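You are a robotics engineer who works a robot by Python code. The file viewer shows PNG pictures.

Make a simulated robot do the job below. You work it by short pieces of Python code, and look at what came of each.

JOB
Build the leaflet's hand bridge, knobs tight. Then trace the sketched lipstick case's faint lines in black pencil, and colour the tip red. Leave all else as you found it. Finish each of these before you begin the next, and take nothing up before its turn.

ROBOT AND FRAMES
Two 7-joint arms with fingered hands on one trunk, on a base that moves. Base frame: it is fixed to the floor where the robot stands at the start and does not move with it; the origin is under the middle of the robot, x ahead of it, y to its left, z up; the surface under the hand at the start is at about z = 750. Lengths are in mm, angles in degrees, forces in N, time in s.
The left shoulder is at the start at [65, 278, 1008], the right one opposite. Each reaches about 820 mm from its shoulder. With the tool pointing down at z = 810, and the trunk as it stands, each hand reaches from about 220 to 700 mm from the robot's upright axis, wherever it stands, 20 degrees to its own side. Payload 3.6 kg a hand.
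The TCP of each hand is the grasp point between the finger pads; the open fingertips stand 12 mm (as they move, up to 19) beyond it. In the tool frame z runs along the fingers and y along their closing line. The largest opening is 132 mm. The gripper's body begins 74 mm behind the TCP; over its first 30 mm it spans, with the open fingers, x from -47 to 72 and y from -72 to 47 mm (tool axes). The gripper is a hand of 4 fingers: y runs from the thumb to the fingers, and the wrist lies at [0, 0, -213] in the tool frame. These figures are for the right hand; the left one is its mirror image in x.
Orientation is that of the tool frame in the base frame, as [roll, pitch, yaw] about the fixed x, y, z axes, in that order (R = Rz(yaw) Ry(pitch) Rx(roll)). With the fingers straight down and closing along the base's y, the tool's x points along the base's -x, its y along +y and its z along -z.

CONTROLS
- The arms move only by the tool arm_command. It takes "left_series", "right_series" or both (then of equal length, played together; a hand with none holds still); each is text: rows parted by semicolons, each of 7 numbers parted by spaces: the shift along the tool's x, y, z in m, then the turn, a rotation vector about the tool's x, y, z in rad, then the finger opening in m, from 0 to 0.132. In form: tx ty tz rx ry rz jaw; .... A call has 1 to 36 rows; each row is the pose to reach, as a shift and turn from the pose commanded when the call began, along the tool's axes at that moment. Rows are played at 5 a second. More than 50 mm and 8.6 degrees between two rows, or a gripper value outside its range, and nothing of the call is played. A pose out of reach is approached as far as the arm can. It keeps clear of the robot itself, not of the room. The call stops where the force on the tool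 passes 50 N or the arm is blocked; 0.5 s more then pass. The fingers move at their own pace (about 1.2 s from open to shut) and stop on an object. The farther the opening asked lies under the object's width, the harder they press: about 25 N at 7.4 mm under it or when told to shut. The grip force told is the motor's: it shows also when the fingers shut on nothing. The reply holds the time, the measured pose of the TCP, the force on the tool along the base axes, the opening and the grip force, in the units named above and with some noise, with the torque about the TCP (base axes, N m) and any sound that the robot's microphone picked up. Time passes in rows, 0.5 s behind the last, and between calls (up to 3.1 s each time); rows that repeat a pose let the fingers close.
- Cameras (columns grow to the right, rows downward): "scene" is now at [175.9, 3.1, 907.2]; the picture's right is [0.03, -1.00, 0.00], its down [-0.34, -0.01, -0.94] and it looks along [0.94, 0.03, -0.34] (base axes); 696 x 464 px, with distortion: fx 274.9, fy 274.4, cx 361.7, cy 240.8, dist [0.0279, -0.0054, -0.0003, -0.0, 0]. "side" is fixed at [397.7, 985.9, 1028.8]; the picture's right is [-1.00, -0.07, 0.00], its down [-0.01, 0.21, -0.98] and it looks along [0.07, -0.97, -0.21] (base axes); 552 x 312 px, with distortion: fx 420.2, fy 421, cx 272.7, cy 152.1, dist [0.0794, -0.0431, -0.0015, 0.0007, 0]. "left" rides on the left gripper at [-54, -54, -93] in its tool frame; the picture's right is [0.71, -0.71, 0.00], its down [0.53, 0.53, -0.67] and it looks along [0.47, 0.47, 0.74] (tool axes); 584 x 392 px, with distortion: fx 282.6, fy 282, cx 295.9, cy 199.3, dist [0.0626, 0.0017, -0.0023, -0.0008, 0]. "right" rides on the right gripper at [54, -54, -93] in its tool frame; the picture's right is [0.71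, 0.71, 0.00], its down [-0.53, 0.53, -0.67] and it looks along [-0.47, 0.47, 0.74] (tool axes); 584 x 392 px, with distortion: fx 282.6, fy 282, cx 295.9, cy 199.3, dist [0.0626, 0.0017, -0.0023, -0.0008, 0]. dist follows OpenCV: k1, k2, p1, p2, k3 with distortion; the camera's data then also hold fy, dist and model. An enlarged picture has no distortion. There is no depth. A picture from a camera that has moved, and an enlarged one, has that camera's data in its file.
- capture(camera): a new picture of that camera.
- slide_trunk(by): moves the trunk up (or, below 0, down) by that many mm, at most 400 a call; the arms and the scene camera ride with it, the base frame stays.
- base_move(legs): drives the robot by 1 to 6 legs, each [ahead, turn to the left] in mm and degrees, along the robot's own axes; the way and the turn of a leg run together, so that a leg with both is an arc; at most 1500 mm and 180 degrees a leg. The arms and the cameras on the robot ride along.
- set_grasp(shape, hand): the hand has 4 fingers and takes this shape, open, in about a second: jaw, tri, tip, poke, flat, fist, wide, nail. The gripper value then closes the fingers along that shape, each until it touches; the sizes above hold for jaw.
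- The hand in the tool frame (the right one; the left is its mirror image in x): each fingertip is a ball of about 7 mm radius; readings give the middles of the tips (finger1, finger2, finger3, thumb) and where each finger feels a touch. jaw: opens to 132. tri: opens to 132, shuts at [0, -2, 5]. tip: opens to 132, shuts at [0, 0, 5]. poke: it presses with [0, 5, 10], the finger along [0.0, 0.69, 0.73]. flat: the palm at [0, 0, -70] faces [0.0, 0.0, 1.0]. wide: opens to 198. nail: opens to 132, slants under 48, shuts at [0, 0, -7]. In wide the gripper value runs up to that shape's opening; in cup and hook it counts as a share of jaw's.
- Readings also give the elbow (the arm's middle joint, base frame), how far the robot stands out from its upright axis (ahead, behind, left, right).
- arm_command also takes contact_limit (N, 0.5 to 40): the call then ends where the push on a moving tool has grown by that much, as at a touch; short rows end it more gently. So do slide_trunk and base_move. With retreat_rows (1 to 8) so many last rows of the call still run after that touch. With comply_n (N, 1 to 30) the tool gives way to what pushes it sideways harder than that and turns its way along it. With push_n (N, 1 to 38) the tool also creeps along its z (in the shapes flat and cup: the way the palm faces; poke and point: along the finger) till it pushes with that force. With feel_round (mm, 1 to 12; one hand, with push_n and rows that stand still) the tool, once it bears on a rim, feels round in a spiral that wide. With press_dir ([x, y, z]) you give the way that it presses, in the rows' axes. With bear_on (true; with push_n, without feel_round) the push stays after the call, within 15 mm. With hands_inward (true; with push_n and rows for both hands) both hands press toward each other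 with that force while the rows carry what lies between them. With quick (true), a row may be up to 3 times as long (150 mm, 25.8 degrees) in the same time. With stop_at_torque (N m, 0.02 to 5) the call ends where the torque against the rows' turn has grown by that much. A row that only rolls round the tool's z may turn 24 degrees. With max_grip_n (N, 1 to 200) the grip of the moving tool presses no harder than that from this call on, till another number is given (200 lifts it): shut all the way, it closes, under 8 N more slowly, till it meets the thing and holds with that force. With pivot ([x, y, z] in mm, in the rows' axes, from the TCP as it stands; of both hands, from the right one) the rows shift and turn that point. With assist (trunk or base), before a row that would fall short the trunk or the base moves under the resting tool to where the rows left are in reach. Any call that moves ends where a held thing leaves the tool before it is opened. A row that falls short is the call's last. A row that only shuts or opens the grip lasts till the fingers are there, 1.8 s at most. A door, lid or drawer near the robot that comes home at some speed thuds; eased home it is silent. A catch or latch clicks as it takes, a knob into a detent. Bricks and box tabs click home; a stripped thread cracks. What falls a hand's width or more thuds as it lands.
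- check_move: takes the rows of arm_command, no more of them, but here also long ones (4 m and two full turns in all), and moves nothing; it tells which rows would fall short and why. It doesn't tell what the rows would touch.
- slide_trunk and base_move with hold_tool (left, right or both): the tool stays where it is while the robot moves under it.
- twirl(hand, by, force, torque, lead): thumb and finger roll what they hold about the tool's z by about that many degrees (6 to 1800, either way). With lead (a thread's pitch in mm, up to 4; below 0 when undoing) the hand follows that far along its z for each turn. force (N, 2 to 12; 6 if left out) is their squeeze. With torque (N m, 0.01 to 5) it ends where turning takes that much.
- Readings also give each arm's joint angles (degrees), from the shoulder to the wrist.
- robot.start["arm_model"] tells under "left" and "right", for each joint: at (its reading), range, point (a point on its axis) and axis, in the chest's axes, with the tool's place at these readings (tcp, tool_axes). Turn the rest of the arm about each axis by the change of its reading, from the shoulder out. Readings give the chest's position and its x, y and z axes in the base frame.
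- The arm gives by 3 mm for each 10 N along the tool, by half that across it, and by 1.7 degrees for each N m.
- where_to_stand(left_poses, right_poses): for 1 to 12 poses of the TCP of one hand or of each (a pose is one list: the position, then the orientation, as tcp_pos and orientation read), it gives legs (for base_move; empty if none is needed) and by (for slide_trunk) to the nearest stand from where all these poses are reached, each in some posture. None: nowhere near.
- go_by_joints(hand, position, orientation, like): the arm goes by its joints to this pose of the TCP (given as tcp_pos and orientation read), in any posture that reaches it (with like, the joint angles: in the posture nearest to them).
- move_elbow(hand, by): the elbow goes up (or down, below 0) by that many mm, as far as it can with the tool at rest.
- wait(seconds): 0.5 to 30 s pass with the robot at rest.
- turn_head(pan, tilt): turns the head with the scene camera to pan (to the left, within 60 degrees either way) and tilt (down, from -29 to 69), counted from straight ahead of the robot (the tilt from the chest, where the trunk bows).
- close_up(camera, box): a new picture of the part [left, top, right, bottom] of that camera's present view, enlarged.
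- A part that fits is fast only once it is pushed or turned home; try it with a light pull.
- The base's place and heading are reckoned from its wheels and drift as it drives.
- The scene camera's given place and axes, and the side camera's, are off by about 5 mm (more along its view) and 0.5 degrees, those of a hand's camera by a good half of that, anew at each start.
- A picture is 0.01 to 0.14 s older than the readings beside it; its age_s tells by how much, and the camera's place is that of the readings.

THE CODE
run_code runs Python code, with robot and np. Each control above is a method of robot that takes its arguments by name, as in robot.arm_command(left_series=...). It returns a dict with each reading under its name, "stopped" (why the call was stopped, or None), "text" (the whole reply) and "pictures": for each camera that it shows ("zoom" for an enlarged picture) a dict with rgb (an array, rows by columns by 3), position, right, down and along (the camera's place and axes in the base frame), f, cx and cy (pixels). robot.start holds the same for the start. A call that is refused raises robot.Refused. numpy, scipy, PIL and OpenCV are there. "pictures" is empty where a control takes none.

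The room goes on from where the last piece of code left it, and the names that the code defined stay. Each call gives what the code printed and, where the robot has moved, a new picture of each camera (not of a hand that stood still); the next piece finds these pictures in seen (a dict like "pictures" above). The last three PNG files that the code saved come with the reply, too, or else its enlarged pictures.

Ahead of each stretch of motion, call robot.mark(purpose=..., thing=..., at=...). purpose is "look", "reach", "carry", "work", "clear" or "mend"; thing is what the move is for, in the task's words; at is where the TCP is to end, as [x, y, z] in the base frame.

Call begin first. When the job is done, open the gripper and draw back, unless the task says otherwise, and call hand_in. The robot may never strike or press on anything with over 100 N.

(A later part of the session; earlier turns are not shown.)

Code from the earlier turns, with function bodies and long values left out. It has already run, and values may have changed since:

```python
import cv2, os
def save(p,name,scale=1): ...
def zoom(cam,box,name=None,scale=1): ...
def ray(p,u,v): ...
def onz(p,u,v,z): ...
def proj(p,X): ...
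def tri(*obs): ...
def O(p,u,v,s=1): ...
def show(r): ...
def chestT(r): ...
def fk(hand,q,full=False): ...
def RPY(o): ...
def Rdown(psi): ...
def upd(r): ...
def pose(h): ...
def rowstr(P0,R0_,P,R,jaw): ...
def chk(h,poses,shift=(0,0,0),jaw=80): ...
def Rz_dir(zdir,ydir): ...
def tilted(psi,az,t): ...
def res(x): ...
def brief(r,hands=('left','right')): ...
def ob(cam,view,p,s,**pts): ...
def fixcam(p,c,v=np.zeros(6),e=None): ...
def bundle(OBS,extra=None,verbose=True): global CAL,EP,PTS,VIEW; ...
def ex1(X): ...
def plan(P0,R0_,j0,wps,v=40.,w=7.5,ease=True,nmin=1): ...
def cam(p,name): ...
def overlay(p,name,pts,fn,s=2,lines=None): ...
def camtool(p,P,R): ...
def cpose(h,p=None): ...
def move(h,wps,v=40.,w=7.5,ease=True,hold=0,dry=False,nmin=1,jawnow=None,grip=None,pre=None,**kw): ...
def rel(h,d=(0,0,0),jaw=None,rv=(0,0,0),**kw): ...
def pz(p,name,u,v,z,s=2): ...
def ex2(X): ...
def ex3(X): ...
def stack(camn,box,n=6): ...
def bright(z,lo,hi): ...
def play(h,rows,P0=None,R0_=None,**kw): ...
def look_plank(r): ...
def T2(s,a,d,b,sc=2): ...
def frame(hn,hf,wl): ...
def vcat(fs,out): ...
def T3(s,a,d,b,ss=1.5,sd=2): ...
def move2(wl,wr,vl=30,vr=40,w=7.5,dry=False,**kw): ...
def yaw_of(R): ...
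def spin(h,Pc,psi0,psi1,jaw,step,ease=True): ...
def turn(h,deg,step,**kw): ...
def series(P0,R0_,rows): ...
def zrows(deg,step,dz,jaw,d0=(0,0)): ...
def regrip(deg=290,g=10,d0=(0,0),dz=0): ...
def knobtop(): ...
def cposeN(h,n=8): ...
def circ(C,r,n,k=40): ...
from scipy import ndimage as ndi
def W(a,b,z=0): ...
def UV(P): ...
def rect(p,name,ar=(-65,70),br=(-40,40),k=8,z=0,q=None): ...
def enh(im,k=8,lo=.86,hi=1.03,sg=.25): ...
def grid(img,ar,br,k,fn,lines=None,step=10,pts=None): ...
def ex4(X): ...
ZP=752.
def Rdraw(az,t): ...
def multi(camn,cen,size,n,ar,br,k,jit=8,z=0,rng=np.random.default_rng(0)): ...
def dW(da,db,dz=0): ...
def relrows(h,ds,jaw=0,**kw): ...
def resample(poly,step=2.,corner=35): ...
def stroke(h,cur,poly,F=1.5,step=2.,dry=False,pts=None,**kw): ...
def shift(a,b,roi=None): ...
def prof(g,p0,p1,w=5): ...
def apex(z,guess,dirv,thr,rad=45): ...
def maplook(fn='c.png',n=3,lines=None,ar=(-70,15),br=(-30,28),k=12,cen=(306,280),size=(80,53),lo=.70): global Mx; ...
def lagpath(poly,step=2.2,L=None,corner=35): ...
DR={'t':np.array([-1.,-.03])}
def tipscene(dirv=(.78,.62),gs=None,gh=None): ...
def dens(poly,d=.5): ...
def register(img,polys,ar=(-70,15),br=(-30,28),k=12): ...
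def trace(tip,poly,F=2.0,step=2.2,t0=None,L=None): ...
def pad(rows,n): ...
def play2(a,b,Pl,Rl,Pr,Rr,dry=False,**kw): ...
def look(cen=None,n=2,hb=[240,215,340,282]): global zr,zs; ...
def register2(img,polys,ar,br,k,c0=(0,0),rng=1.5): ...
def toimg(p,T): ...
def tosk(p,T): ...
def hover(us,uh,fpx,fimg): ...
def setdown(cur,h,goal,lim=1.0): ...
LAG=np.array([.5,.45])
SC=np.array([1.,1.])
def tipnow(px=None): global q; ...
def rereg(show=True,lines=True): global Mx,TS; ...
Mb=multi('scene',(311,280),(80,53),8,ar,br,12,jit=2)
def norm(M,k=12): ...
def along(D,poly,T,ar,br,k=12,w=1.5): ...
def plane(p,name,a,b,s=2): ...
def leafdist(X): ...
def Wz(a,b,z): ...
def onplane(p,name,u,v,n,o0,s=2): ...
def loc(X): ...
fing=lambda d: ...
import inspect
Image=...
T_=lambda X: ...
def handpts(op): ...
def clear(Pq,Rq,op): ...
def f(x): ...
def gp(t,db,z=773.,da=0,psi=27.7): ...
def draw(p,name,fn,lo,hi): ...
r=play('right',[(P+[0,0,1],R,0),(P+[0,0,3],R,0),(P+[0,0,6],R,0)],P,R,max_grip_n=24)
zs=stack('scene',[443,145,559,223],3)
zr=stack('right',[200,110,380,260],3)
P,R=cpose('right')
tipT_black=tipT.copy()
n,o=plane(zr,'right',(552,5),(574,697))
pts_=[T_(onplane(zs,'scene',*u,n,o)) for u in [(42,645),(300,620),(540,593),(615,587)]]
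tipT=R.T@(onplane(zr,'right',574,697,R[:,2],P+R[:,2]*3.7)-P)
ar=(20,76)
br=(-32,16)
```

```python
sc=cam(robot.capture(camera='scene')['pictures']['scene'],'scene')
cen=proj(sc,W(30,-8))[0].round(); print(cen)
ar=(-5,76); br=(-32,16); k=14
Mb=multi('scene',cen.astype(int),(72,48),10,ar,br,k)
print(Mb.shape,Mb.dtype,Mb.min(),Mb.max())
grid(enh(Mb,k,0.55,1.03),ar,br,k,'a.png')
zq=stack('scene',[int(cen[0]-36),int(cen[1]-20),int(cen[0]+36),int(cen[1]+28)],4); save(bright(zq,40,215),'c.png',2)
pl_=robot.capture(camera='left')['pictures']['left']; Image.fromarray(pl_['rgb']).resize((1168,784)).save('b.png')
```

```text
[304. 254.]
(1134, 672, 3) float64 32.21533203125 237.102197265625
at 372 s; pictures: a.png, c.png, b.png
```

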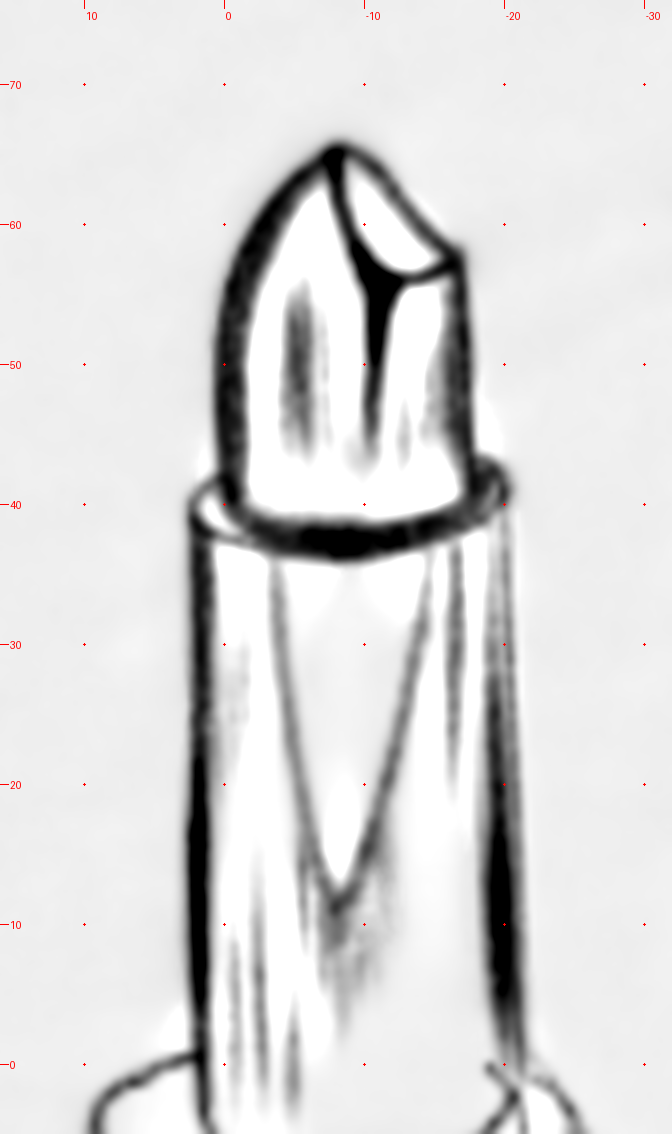

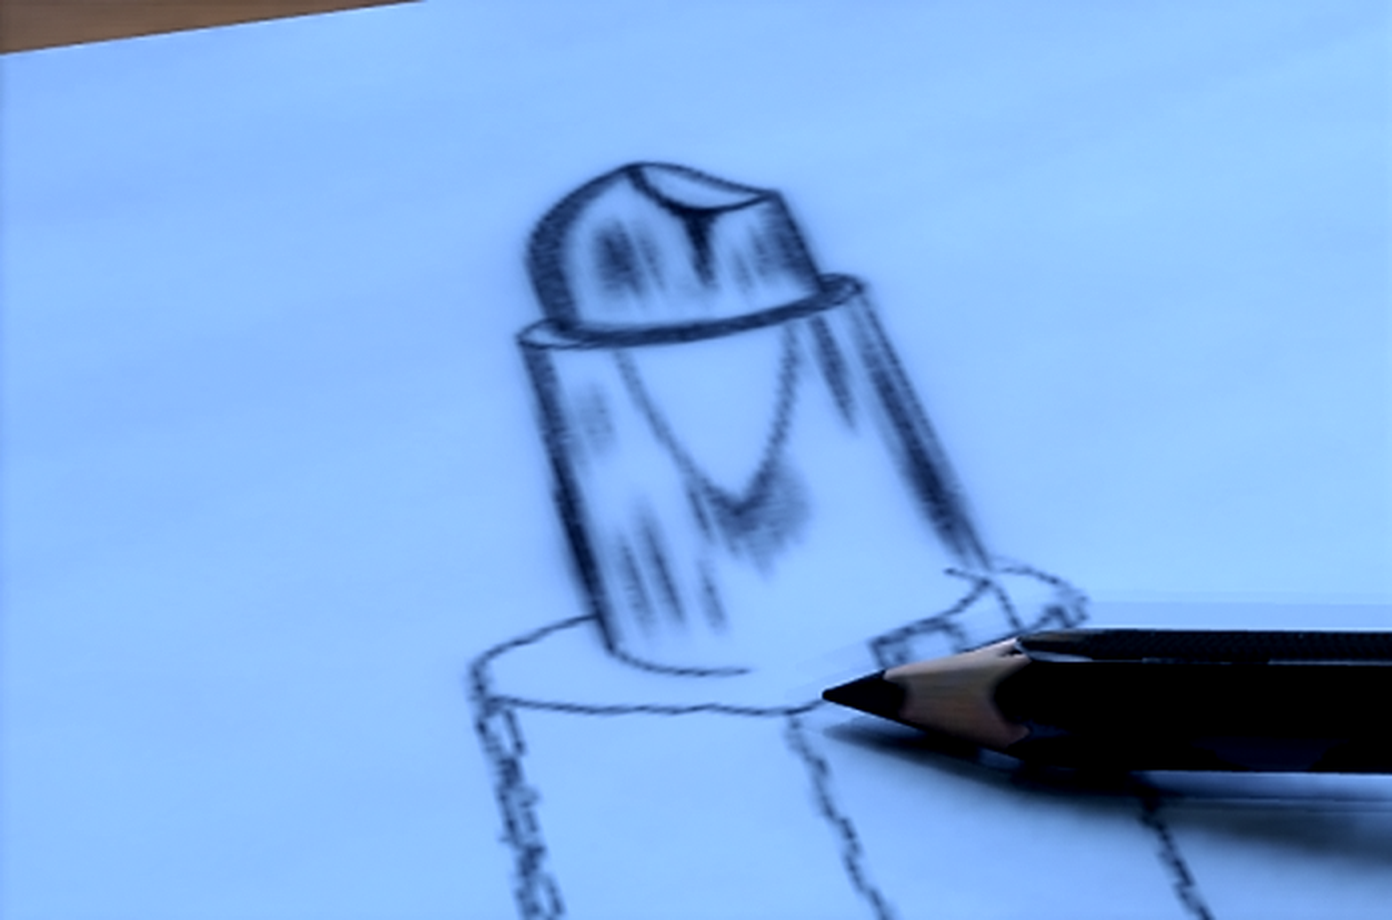

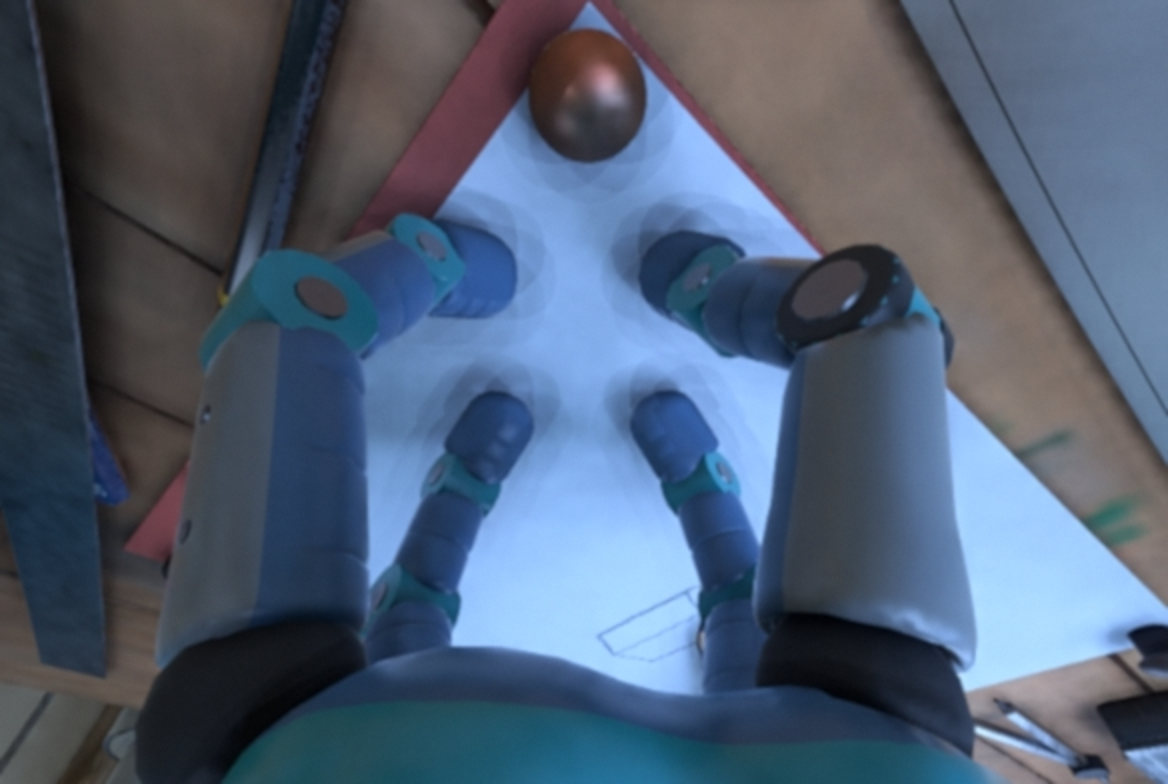

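```python
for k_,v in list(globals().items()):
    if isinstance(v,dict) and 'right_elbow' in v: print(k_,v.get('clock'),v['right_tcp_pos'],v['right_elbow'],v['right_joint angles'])
tipT=R.T@(onplane(zr,'right',574,697,R[:,2],P+R[:,2]*3.0)-P); print(tipT)
rearT=np.array([84.,-86.8,1.3]); rearT=tipT+(rearT-tipT)/np.linalg.norm(rearT-tipT)*157
Pl,Rl=cpose('left')
body=[((0,0,-80),50),((0,0,-105),46),((0,0,-150),38),((0,0,-213),62),((54,-54,-93),25)]
for az,T in [(-100,60),(-92,64),(-88,64),(-95,66)]:
    Rd=Rdraw(az,T); out=[]
    for tp in [(40,0),(52,0),(65,-8),(58,-17)]:
        Pd=W(*tp)-Rd@tipT
        pen=[Pd+Rd@(tipT+(rearT-tipT)*s_) for s_ in np.linspace(0,1,30)]
        dl=min(np.linalg.norm((x-Pl)[:2])-4-np.interp(x[2]-Pl[2],[0,35,76,95,130,170],[36,56,50,48,38,38]) for x in pen)
        lf=min(np.min(leafdist(Pd+Rd@np.array(q)))-r_ for q,r_ in body)
        out.append((round(dl),round(float(lf))))
    print(az,T,out,'finger z',((Pd+handpts(8)@Rd.T)[:,2].min()-ZP).round(1),'wrist',(Pd+Rd@[0,0,-213]).round(),UV(Pd+Rd@[0,0,-213]).round())
zq=stack('scene',[80,60,260,290],1); save(bright(zq,0,200),'a.png',2)
print(leafdist(W(150,-100,10)),leafdist(W(150,-100,130)),leafdist(W(150,-200,130)))
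```

```text
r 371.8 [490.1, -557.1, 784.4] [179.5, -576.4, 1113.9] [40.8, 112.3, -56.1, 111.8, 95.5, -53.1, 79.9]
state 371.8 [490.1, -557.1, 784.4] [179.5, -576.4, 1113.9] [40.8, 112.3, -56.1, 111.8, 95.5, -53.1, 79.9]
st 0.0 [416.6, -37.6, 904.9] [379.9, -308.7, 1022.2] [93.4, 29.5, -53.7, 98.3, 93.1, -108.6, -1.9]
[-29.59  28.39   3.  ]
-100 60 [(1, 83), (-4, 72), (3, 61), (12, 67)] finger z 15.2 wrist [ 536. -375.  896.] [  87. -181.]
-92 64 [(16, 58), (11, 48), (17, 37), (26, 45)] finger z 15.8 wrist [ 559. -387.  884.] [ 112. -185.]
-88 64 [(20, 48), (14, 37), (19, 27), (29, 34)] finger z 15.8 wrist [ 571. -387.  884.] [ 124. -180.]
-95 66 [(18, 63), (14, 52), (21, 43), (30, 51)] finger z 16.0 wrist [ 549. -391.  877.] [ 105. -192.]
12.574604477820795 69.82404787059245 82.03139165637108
at 372 s; pictures: a.png
```

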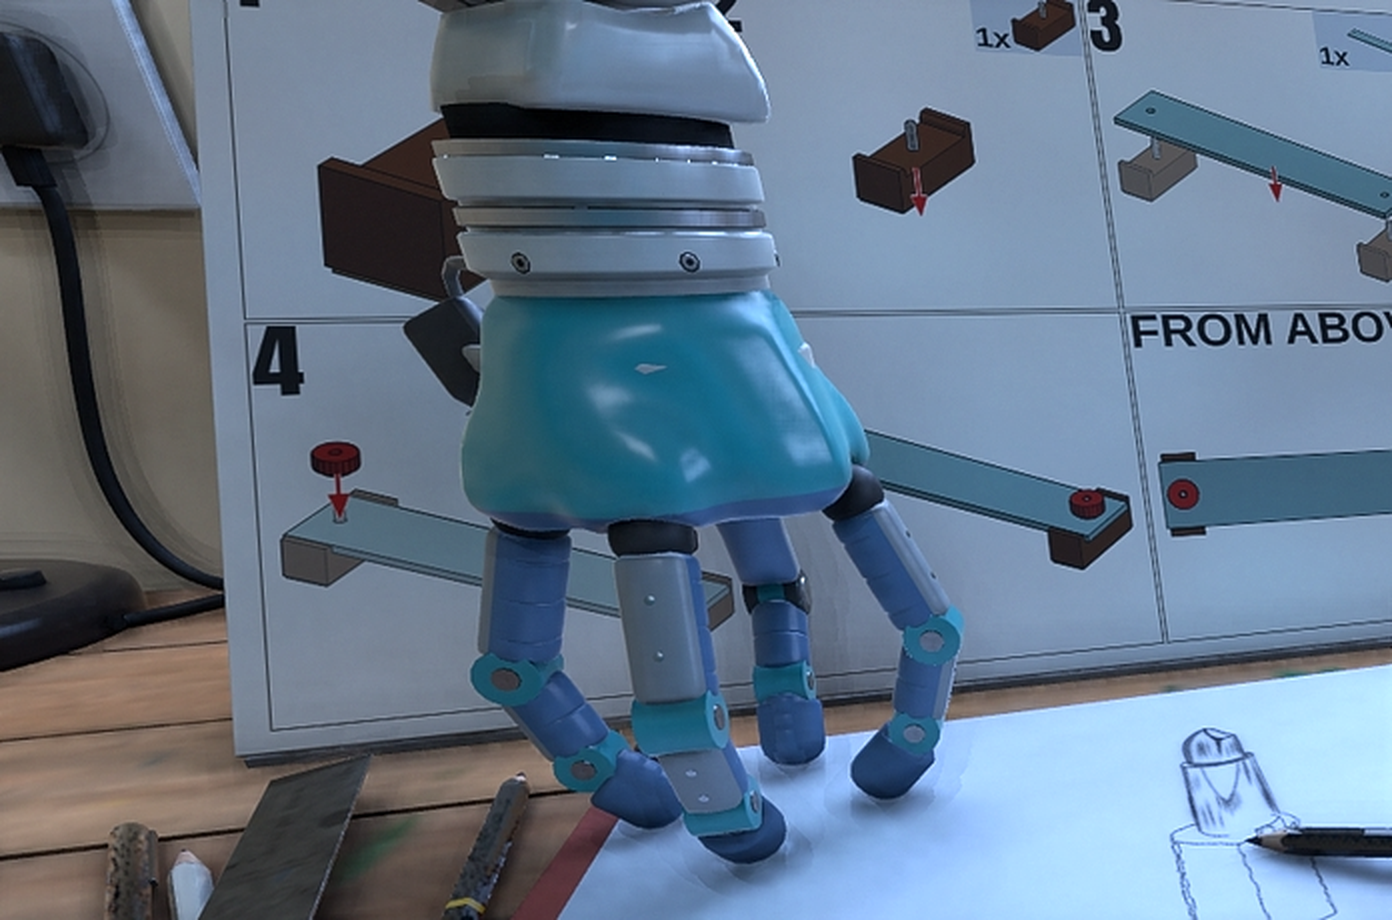

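```python
P,R=cpose('right')
AZ,TT=-91,65; Rd=Rdraw(AZ,TT)
R2_=Rdraw(-98,40)
wps=[(P+[0,8,50],R,0),(Wz(75,-200,845),R2_,0),(W(50,-55,40)-Rd@tipT,Rd,0)]
rows=move('right',wps,v=40,w=7,dry=True)
for Pq,Rq,_ in rows:
    lf=min(np.min(leafdist(Pq+Rq@np.array(q)))-r_ for q,r_ in body)
    tp=Pq+Rq@tipT; rr=Pq+Rq@rearT
    print(UV(Pq).round(),round(Pq[2]),'tip',UV(tp).round(),round(tp[2]),'rear',UV(rr).round(),round(rr[2]),'leaf',round(float(lf)),clear(Pq,Rq,8)[2])
```

```text
14 rows: every row is in reach
right fingertips at the last pose, as now bent (base frame): [[551.0, -223.0, 836.0], [551.0, -229.0, 824.0], [537.0, -228.0, 824.0], [537.0, -223.0, 837.0]]
[ 104. -366.] 803 tip [ 106. -407.] 800 rear [  98. -250.] 800 leaf 166 18.2
[ 100. -348.] 833 tip [ 102. -389.] 830 rear [  94. -232.] 831 leaf 168 33.4
[  98. -337.] 835 tip [ 101. -377.] 828 rear [  88. -222.] 845 leaf 171 38.5
[  94. -313.] 837 tip [  98. -352.] 826 rear [  81. -200.] 859 leaf 169 51.1
[  90. -288.] 839 tip [  95. -326.] 823 rear [  74. -179.] 873 leaf 162 65.3
[  86. -264.] 841 tip [  91. -300.] 821 rear [  68. -159.] 886 leaf 150 81.2
[  82. -240.] 842 tip [  87. -273.] 819 rear [  62. -140.] 899 leaf 137 94.7
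[  78. -215.] 843 tip [  83. -246.] 817 rear [  58. -123.] 911 leaf 124 107.5
[  72. -186.] 843 tip [  78. -214.] 814 rear [  52. -102.] 920 leaf 110 120.7
[  66. -149.] 840 tip [  71. -174.] 808 rear [ 45. -73.] 926 leaf 95 143.8
[  59. -112.] 837 tip [  64. -133.] 802 rear [ 39. -45.] 930 leaf 86 171.8
[ 52. -74.] 833 tip [ 57. -92.] 797 rear [ 33. -18.] 933 leaf 84 203.5
[ 48. -50.] 831 tip [ 52. -65.] 793 rear [30. -1.] 935 leaf 83 225.5
[ 46. -41.] 830 tip [ 50. -55.] 792 rear [28.  6.] 935 leaf 80 234.0
at 372 s; pictures: scene, side
```

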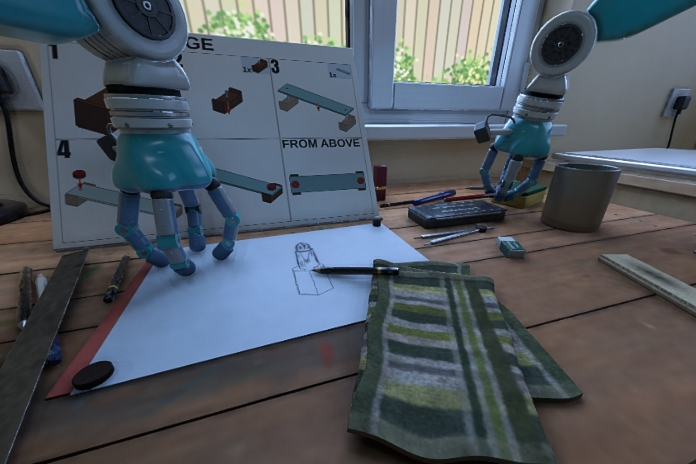

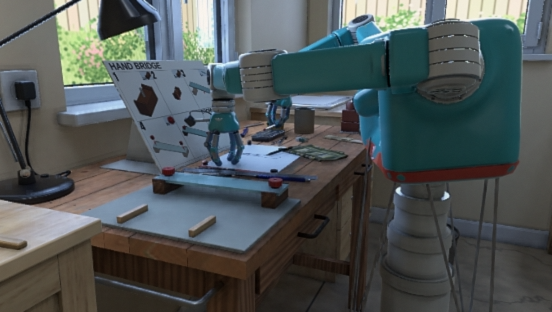

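```python
robot.mark(purpose='carry',thing='red pencil',at=wps[-1][0].round().tolist())
r=move('right',wps,v=40,w=7)
print(r['right_elbow'],r['right_joint angles'],r['left_tcp_pos'],r.get('left_still pressing with'),r['left_ft_force'],r['chest position'])
```

```text
t=375.0 stopped=None
right pos [543.7, -228.6, 831.1] ori [-123.7, -40.0, 22.0] F [-0.1, 1.0, 0.3] M [0.02, 0.01, -0.02] w 13.0 gf 23.9
  cam pose [ 543.3  -227.65  831.23] [-123.81, -39.91, 22.16] | tips [[10.1, -0.5, 4.0], [-0.1, 10.5, 4.3], [-9.8, -0.1, 4.5], [-0.3, -9.6, 2.8]] {'right_touch': [[6.6, -2.4, 3.8], [-2.0, 7.3, 3.6], [-6.6, 1.9, 4.4], [1.9, -7.4, 2.8]]}
[294.8, -566.5, 979.8] [48.1, 80.0, -52.1, 105.6, 149.5, -51.6, 50.4] [597.4, -83.3, 765.8] 6 [0.4, -0.4, 5.8] [130.2, -0.9, 1005.6]
at 375 s; pictures: scene, right, side
```

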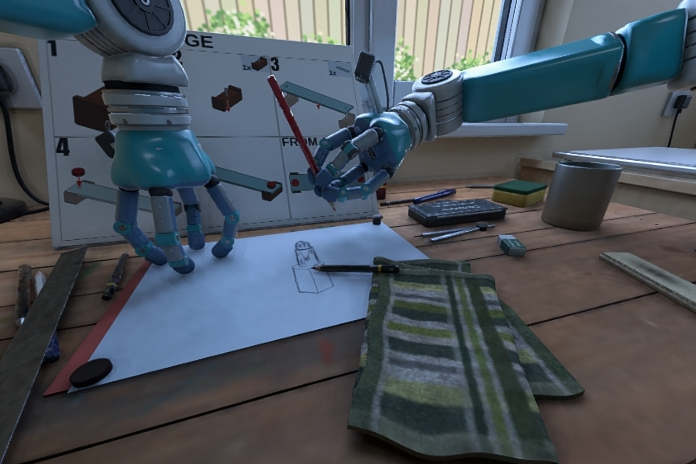

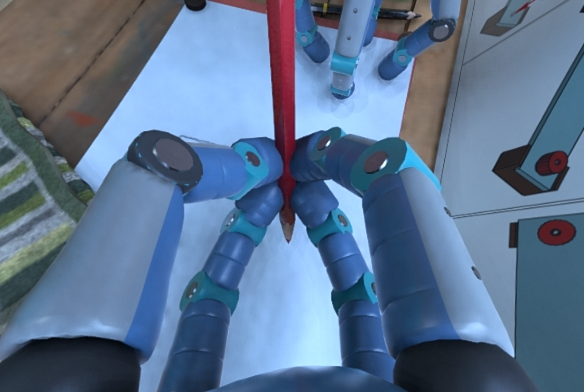

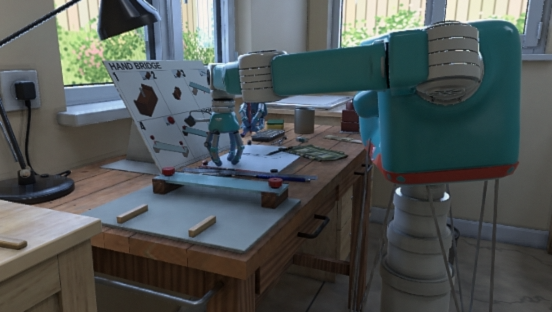

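```python
wps=[(W(48,-3,7)-Rd@tipT,Rd,0)]
robot.mark(purpose='carry',thing='red pencil',at=wps[-1][0].round().tolist())
r=move('right',wps,v=22,w=7)
print(r['right_elbow'],r['right_joint angles'],r['left_tcp_pos'],r.get('left_still pressing with'),r['left_ft_force'],r['chest position'])
look(n=3,hb=[240,205,340,272])
```

```text
t=376.5 stopped=None
right pos [561.5, -181.5, 797.9] ori [-123.1, -39.6, 21.6] F [0.7, 0.2, 0.3] M [0.0, 0.0, 0.0] w 12.7 gf 23.7
  cam pose [ 560.79 -180.18  797.79] [-123.12, -39.69, 21.66] | tips [[10.1, -0.5, 4.0], [-0.1, 10.5, 4.3], [-9.8, -0.1, 4.5], [-0.3, -9.6, 2.8]] {'right_touch': [[7.4, -1.6, 2.8], [-1.5, 8.4, 3.9], [-7.4, 2.0, 4.6], [2.2, -6.8, 3.6]]}
[330.9, -539.2, 949.0] [51.0, 70.5, -56.3, 102.6, 143.1, -46.7, 54.0] [597.4, -83.3, 765.8] 6 [0.7, -0.1, 6.2] [130.2, -0.9, 1005.6]
at 376 s; pictures: scene, right, side, a.png, b.png
```

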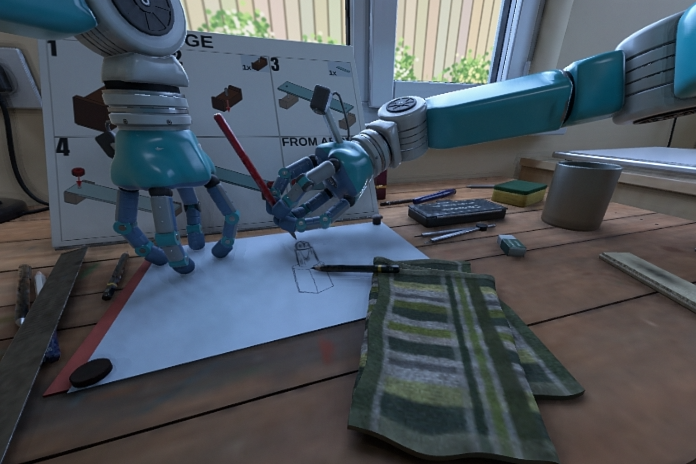

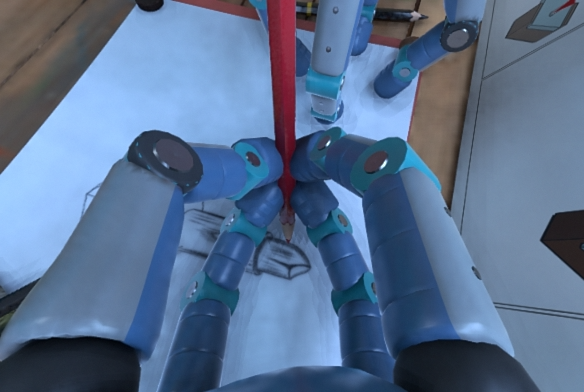

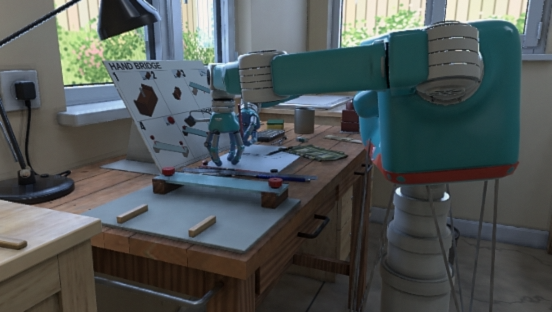

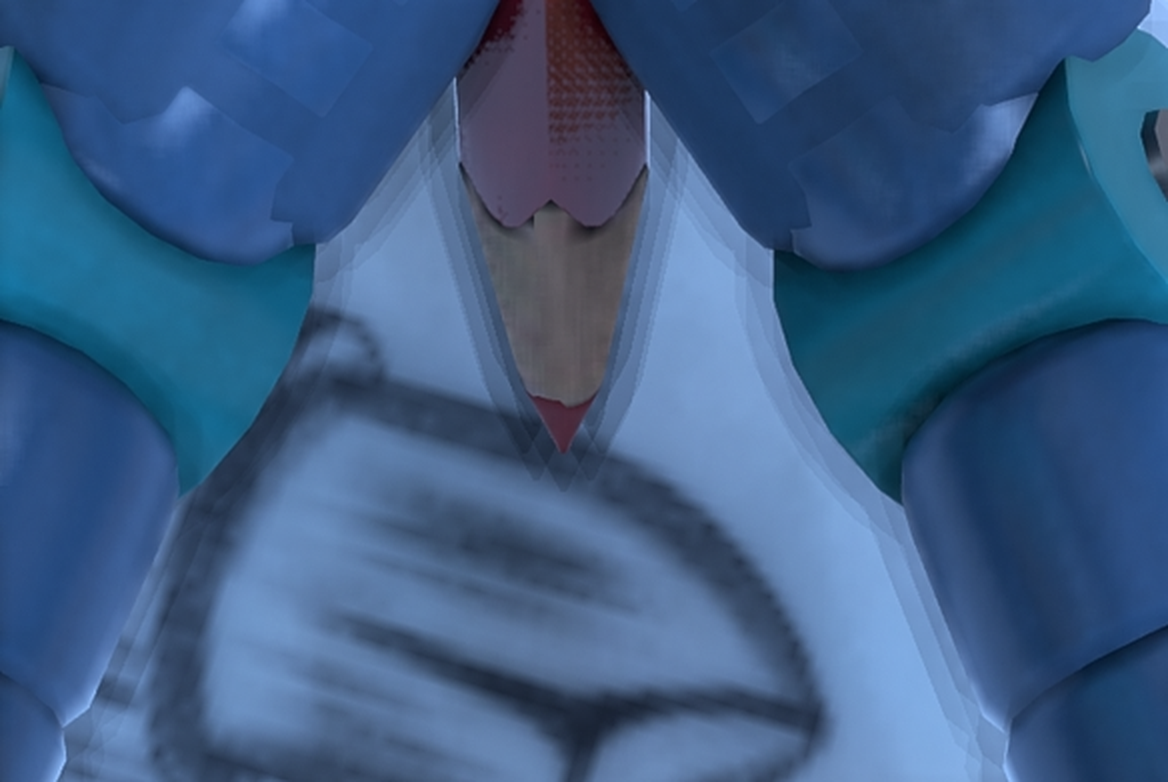

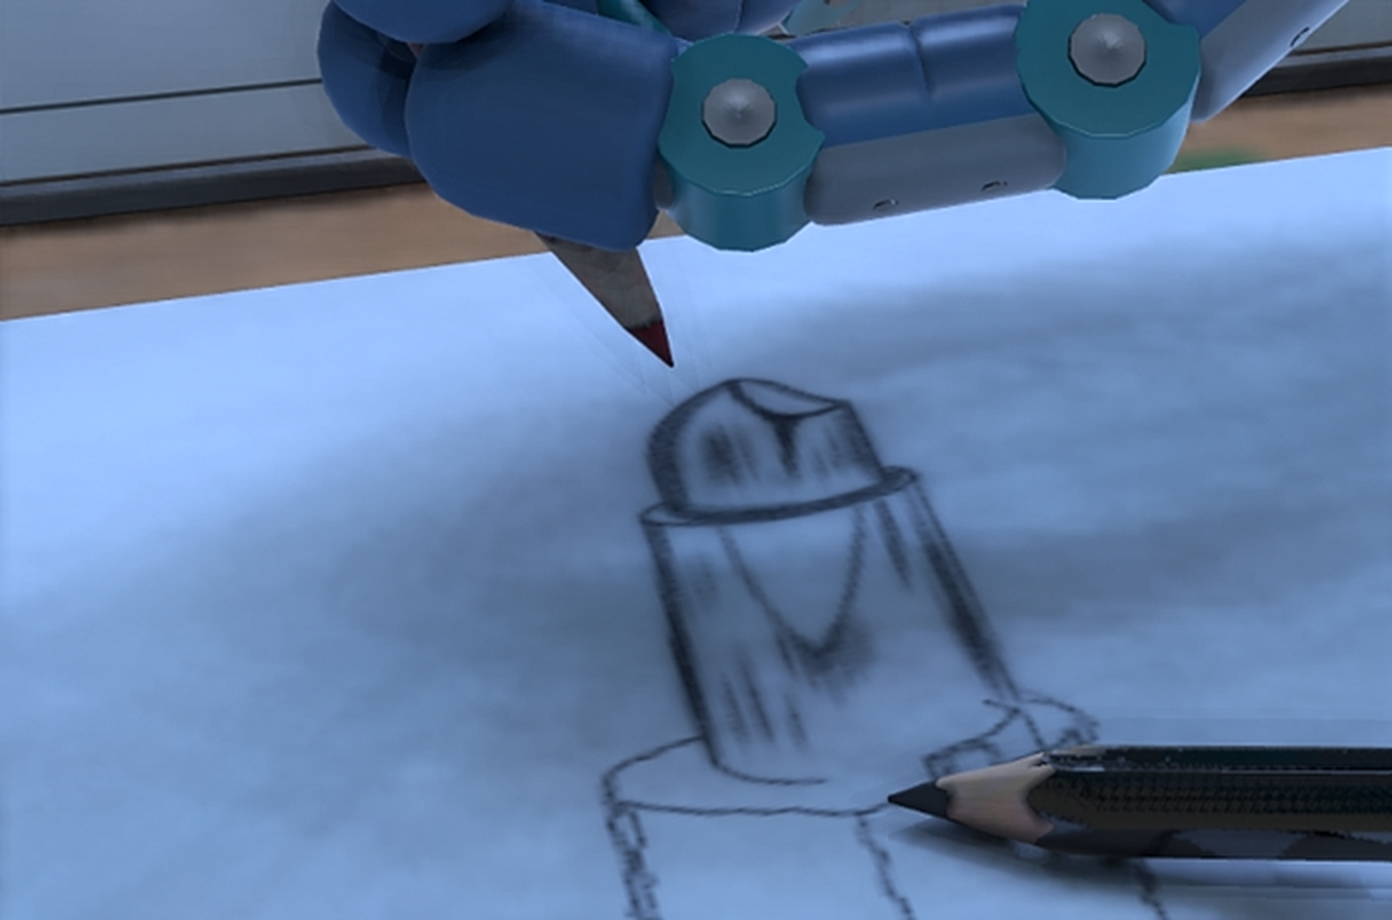

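```python
def hp(im,k):
    g=im[...,1].astype(float) if im.ndim==3 else im; g=np.log(np.maximum(g,5)); return ndi.gaussian_filter(g,.25*k)-ndi.gaussian_filter(g,2.0*k)
ARb,BRb,Kb=(-5,76),(-32,16),14
def reg(p,name,box=(12,68,-23,5),mask=None):
    im=rect(p,name,ARb,BRb,Kb); A=hp(Mb,Kb); B=hp(im,Kb)
    r0,r1=int((ARb[1]-box[1])*Kb),int((ARb[1]-box[0])*Kb); c0,c1=int((BRb[1]-box[3])*Kb),int((BRb[1]-box[2])*Kb)
    res=cv2.matchTemplate(B.astype(np.float32),A[r0:r1,c0:c1].astype(np.float32),cv2.TM_CCOEFF_NORMED)
    y,x=np.unravel_index(res.argmax(),res.shape); return np.array([-(y-r0)/Kb,-(x-c0)/Kb]),res.max().round(2),im
shs,q,ims=reg(zs,'scene',(5,62,-23,5)); print(shs,q)
zr2=stack('right',[235,225,335,292],3)
shh,q,imh=reg(zr2,'right',(42,67,-19,-2)); print(shh,q)
print('Y scene',UV(pz(zs,'scene',790,420,ZP)),'Y hand',UV(pz(zr,'right',590,715,ZP)),'apex',UV(pz(zs,'scene',738,382,ZP)),UV(pz(zr,'right',812,720,ZP)))
ch=dict(cam(zr,'right')); ch['position']=ch['position']-dW(*shh); cs=dict(cam(zs,'scene')); cs['position']=cs['position']-dW(*shs)
Xt,e=tri(O(ch,564,455,2),O(cs,672,367,2)); print('tip',UV(Xt),Xt[2]-ZP,e)
P,R=cpose('right'); print('model',UV(P+R@tipT)-shh,(P+R@tipT)[2]-ZP)
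both=np.concatenate([enh(Mb,Kb,.55,1.03)[:700],enh(imh,Kb,.5,1.03)[:700]],1); Image.fromarray(both.astype(np.uint8)).save('a.png')
```

```text
[-0.14  0.14] 1.0
[-3.14 -1.57] 0.95
Y scene [ 55.24 -11.54] Y hand [ 52.72 -12.36] apex [64.69 -8.27] [61.81 -9.45]
tip [51.84 -2.13] 7.683428055993659 [0.1, 0.1]
model [51.68 -1.99] 7.335460578098491
at 376 s; pictures: a.png
```

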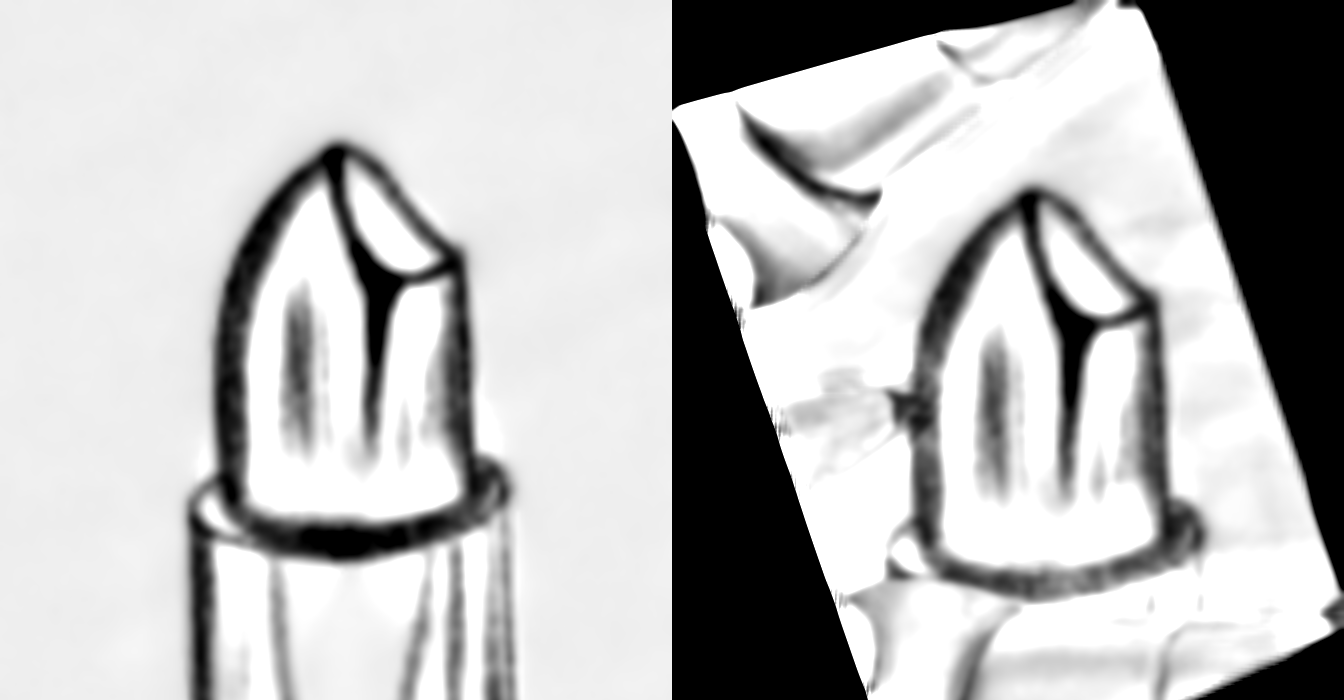

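```python
P,R=cpose('right'); cur=np.array([51.8,-2.1]); goal=np.array([55.,-2.6])
robot.mark(purpose='work',thing='lipstick tip (colour red)',at=(P+dW(*(goal-cur),-7.5)).round().tolist())
r=setdown(cur,7.5,goal)
look(n=3,hb=[240,205,340,272])
```

```text
shift [ 3.2 -0.5]
t=378.4 stopped=stopped in row 7 (right hand): the force on the tool changed by as much as was asked; the commanded pose now lies on the row's line, as far along as the tool got
right pos [564.9, -182.2, 788.5] ori [-123.1, -39.6, 21.6] F [-0.6, -0.3, 2.2] M [0.0, 0.01, 0.03] w 12.7 gf 24.2
  cam pose [ 563.7  -181.22  790.28] [-123.27, -39.64, 21.84] | tips [[10.1, -0.5, 4.0], [-0.1, 10.5, 4.3], [-9.8, -0.1, 4.5], [-0.3, -9.6, 2.8]] {'right_touch': [[7.1, -1.4, 4.2], [-1.5, 7.1, 3.8], [-6.0, 2.2, 4.0], [1.9, -7.5, 3.0]]}
at 378 s; pictures: scene, right, side, a.png, b.png
```

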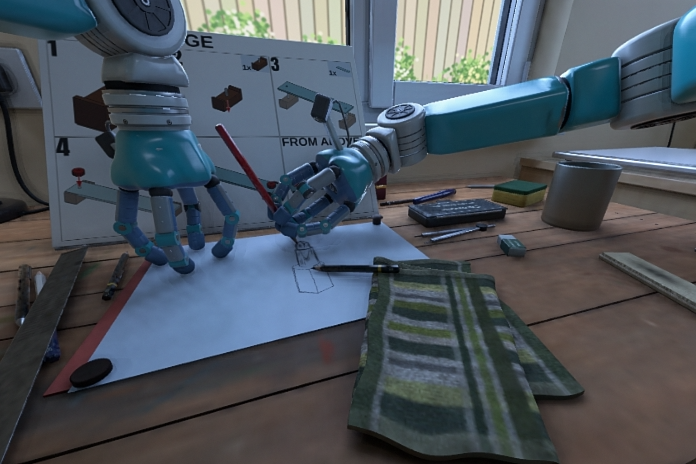

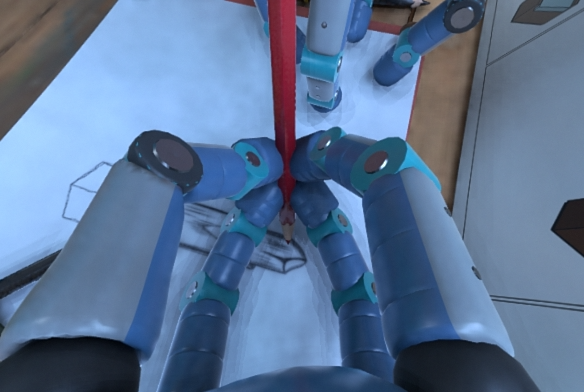

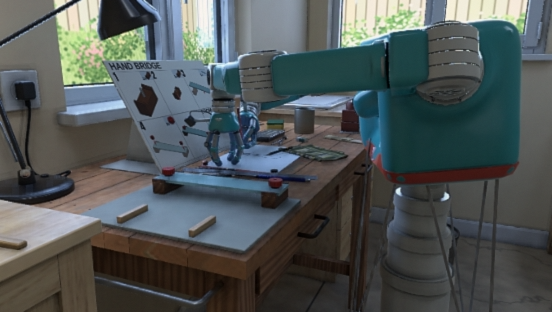

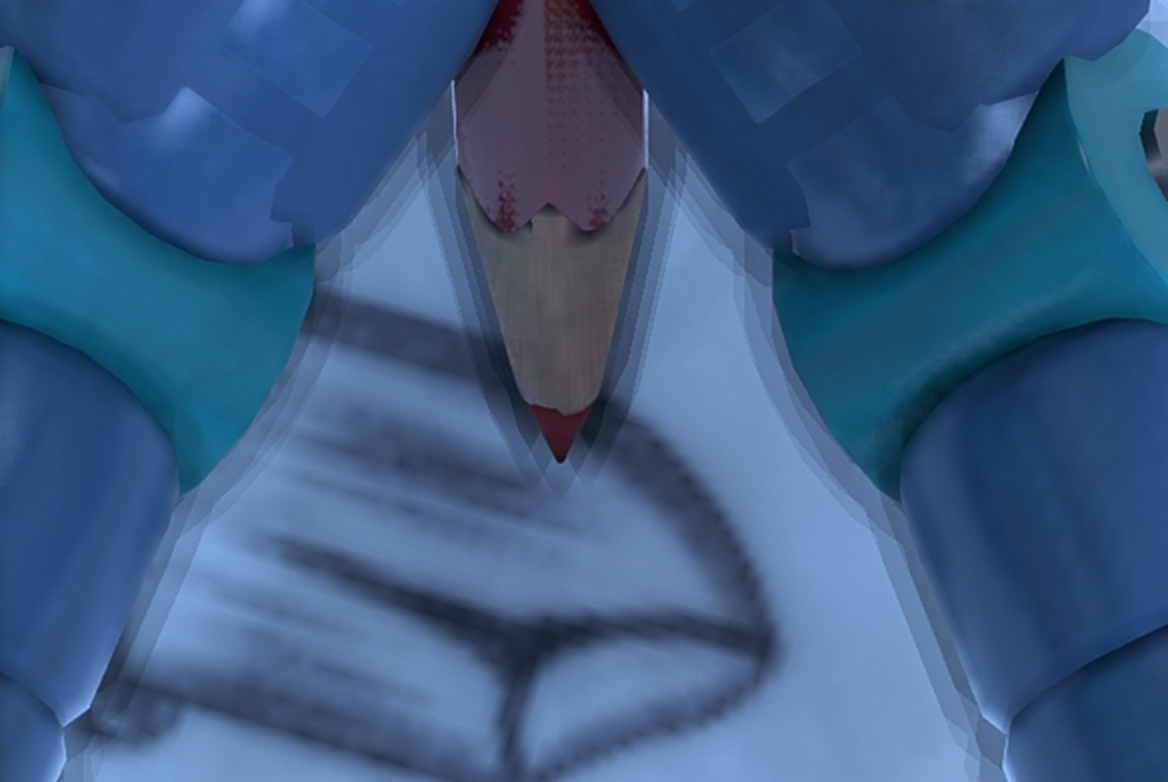

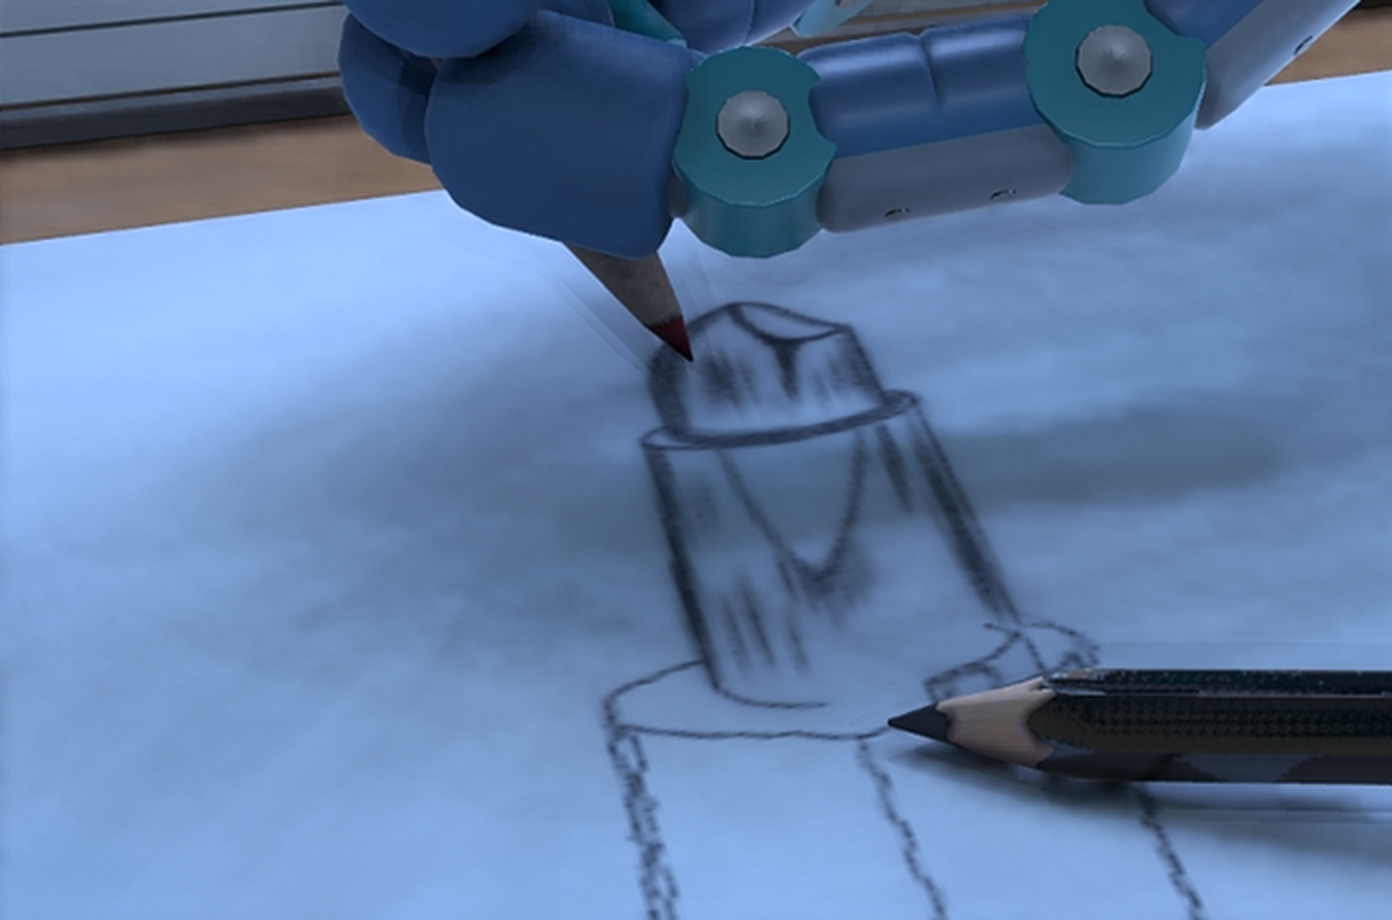

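```python
def tippos(us=None,uh=None):
    out=[]
    if us is not None:
        s_,q,_=reg(zs,'scene',(5,40,-23,5)); t=UV(pz(zs,'scene',*us,ZP))-s_; out.append(t); print('scene',t.round(2),s_.round(2),q)
    return out
t=tippos((691,361))[0]
shh,q,_=reg(zr,'right',(50,67,-17,-6)); print('hand',UV(pz(zr,'right',560,464,ZP))-shh,shh,q)
BUL=np.array([(40.2,-0.3),(44,0.1),(50,0.3),(54,0.1),(56.5,-0.5),(58.5,-1.4),(60.3,-2.6),(62,-4.1),(63.7,-6),(65,-7.5),(65.4,-8.4),(64.7,-9.8),(63,-11.4),(61,-13),(59,-15.1),(57.8,-16.7),(55,-16.9),(50,-17.3),(45,-17.5),(40.6,-17.7),(39.6,-16),(38.8,-13),(38.4,-9),(38.5,-6),(39,-3),(39.5,-1.4)])
KK=40
mk=np.zeros((40*KK,30*KK),np.uint8); topx=lambda p:np.stack([(np.array(p)[...,1]+24)*KK,(np.array(p)[...,0]-32)*KK],-1)
cv2.fillPoly(mk,[topx(BUL).round().astype(np.int32)],1); DT=ndi.distance_transform_edt(mk)/KK; print('area',mk.sum()/KK**2,'max inset',DT.max())
def contour(d,start):
    c=max(cv2.findContours((DT>=d).astype(np.uint8),cv2.RETR_EXTERNAL,cv2.CHAIN_APPROX_NONE)[0],key=len)[:,0,:].astype(float)
    p=np.stack([c[:,1]/KK+32,c[:,0]/KK-24],1)
    if np.sum(p[:,0]*np.roll(p[:,1],-1)-p[:,1]*np.roll(p[:,0],-1))<0: p=p[::-1]
    i=np.argmin(np.linalg.norm(p-start,axis=1)); return np.roll(p,-i,0)
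c1=contour(2.6,t)[::12]; print(c1[:3],len(c1),np.linalg.norm(np.diff(c1,axis=0),axis=1).sum())
print(SC,LAG,DR)
grid(enh(Mb,Kb,0.55,1.03),ARb,BRb,Kb,'a.png',lines=[np.vstack([BUL,BUL[:1]]),c1])
pts,t1=lagpath([t]+list(c1[2:]),2.2,LAG); print(np.array(pts).round(1).tolist(),t1)
```

```text
scene [54.33 -3.15] [-0.29  0.14] 0.99
hand [97.48  9.05] [-45.71 -13.29] 0.66
area 391.348125 max inset 8.820430828479978
[[54.4  -2.68]
 [54.1  -2.6 ]
 [53.8  -2.52]] 180 57.75970190331683
[1. 1.] [0.5  0.45] {'t': array([ 0.21, -0.98]), 'uh': (np.float64(305.2916666666667), np.float64(205.29166666666666))}
[[53.8, -2.6], [53.5, -2.2], [53.0, -2.4], [50.8, -2.3], [48.6, -2.3], [46.4, -2.4], [44.2, -2.5], [42.1, -2.7], [41.3, -2.8], [41.6, -3.5], [41.2, -5.3], [41.0, -7.3], [41.0, -9.2], [41.2, -11.1], [41.5, -13.0], [42.0, -14.8], [42.2, -15.5], [42.8, -15.0], [44.8, -14.9], [46.7, -14.8], [48.6, -14.8], [50.5, -14.7], [52.4, -14.5], [54.4, -14.4], [56.3, -14.2], [56.9, -14.1], [56.9, -13.6], [58.2, -12.2], [59.5, -10.9], [60.9, -9.8], [62.3, -8.5], [62.6, -8.0], [61.8, -7.8], [60.3, -6.1], [58.7, -4.7], [56.8, -3.5], [54.7, -2.7], [54.0, -2.6]] [-0.97  0.24]
at 378 s; pictures: a.png
```

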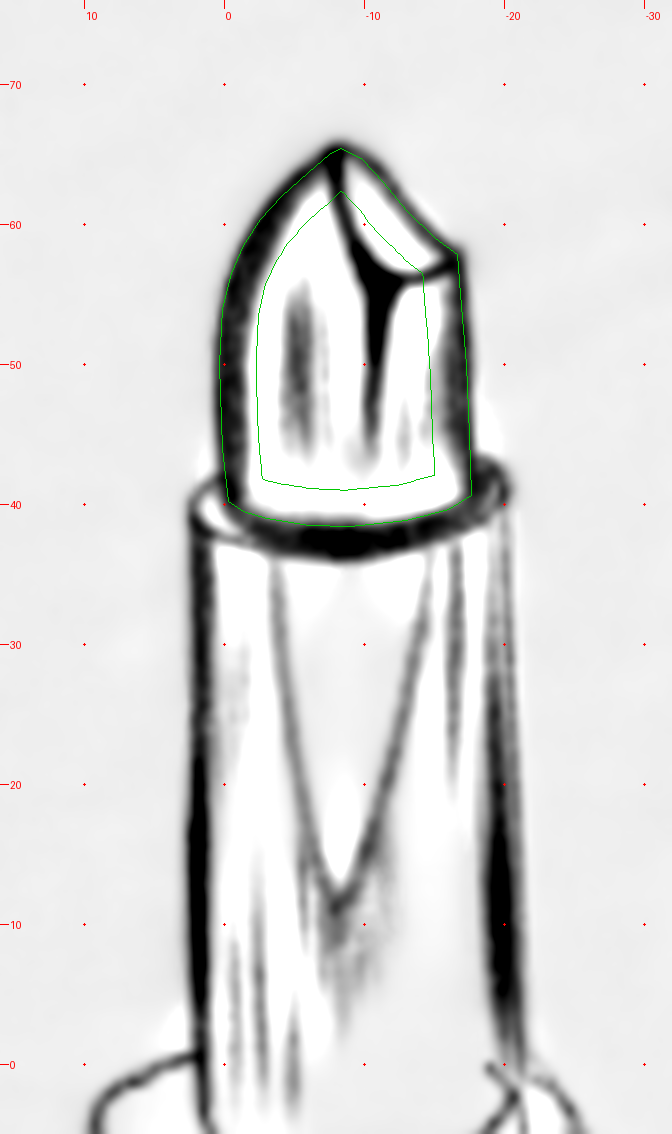

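```python
P,R=cpose('right')
robot.mark(purpose='work',thing='lipstick tip (colour red)',at=P.round().tolist())
P_start=P.copy(); t_start=t.copy()
r=trace(t,list(c1[7:]),F=2.0,step=2.6,t0=(0,0))
print(r['right_elbow'],r['left_ft_force'],r['chest position'])
look(n=4,hb=[240,205,340,272])
def redmap(p,name,fn='c.png',lines=None,sh=None):
    if sh is None: sh,q,_=reg(p,name,(5,40,-23,5)); print('reg',sh,q)
    ar_=(30+sh[0],70+sh[0]); br_=(-26+sh[1],10+sh[1]); im=rect(p,name,ar_,br_,22).astype(float)
    wv=np.percentile(im.reshape(-1,3),85,axis=0); im=np.clip(im/wv*225,0,255)
    grid(im.astype(np.uint8),(30,70),(-26,10),22,fn,lines=lines); return im
im=redmap(zs,'scene',lines=[c1])
```

```text
33 rows
t=385.2 stopped=None
right pos [565.6, -181.4, 789.7] ori [-123.2, -39.7, 21.8] F [0.6, 0.7, 1.0] M [-0.03, -0.02, -0.01] w 12.8 gf 23.5
  cam pose [ 564.34 -181.01  789.74] [-123.36, -39.69, 21.9] | tips [[10.1, -0.5, 4.0], [-0.1, 10.5, 4.3], [-8.7, -0.4, 4.3], [0.8, -8.9, 3.1]] {'right_touch': [[7.9, -1.4, 3.5], [-1.4, 8.3, 3.8], [-6.9, 1.5, 4.2], [2.5, -7.3, 3.1]]}
[330.6, -538.1, 941.5] [0.1, -0.1, 7.7] [130.0, -0.9, 1005.6]
reg [-0.29 -0.29] 0.99
at 385 s; pictures: scene, side, a.png, b.png, c.png
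```

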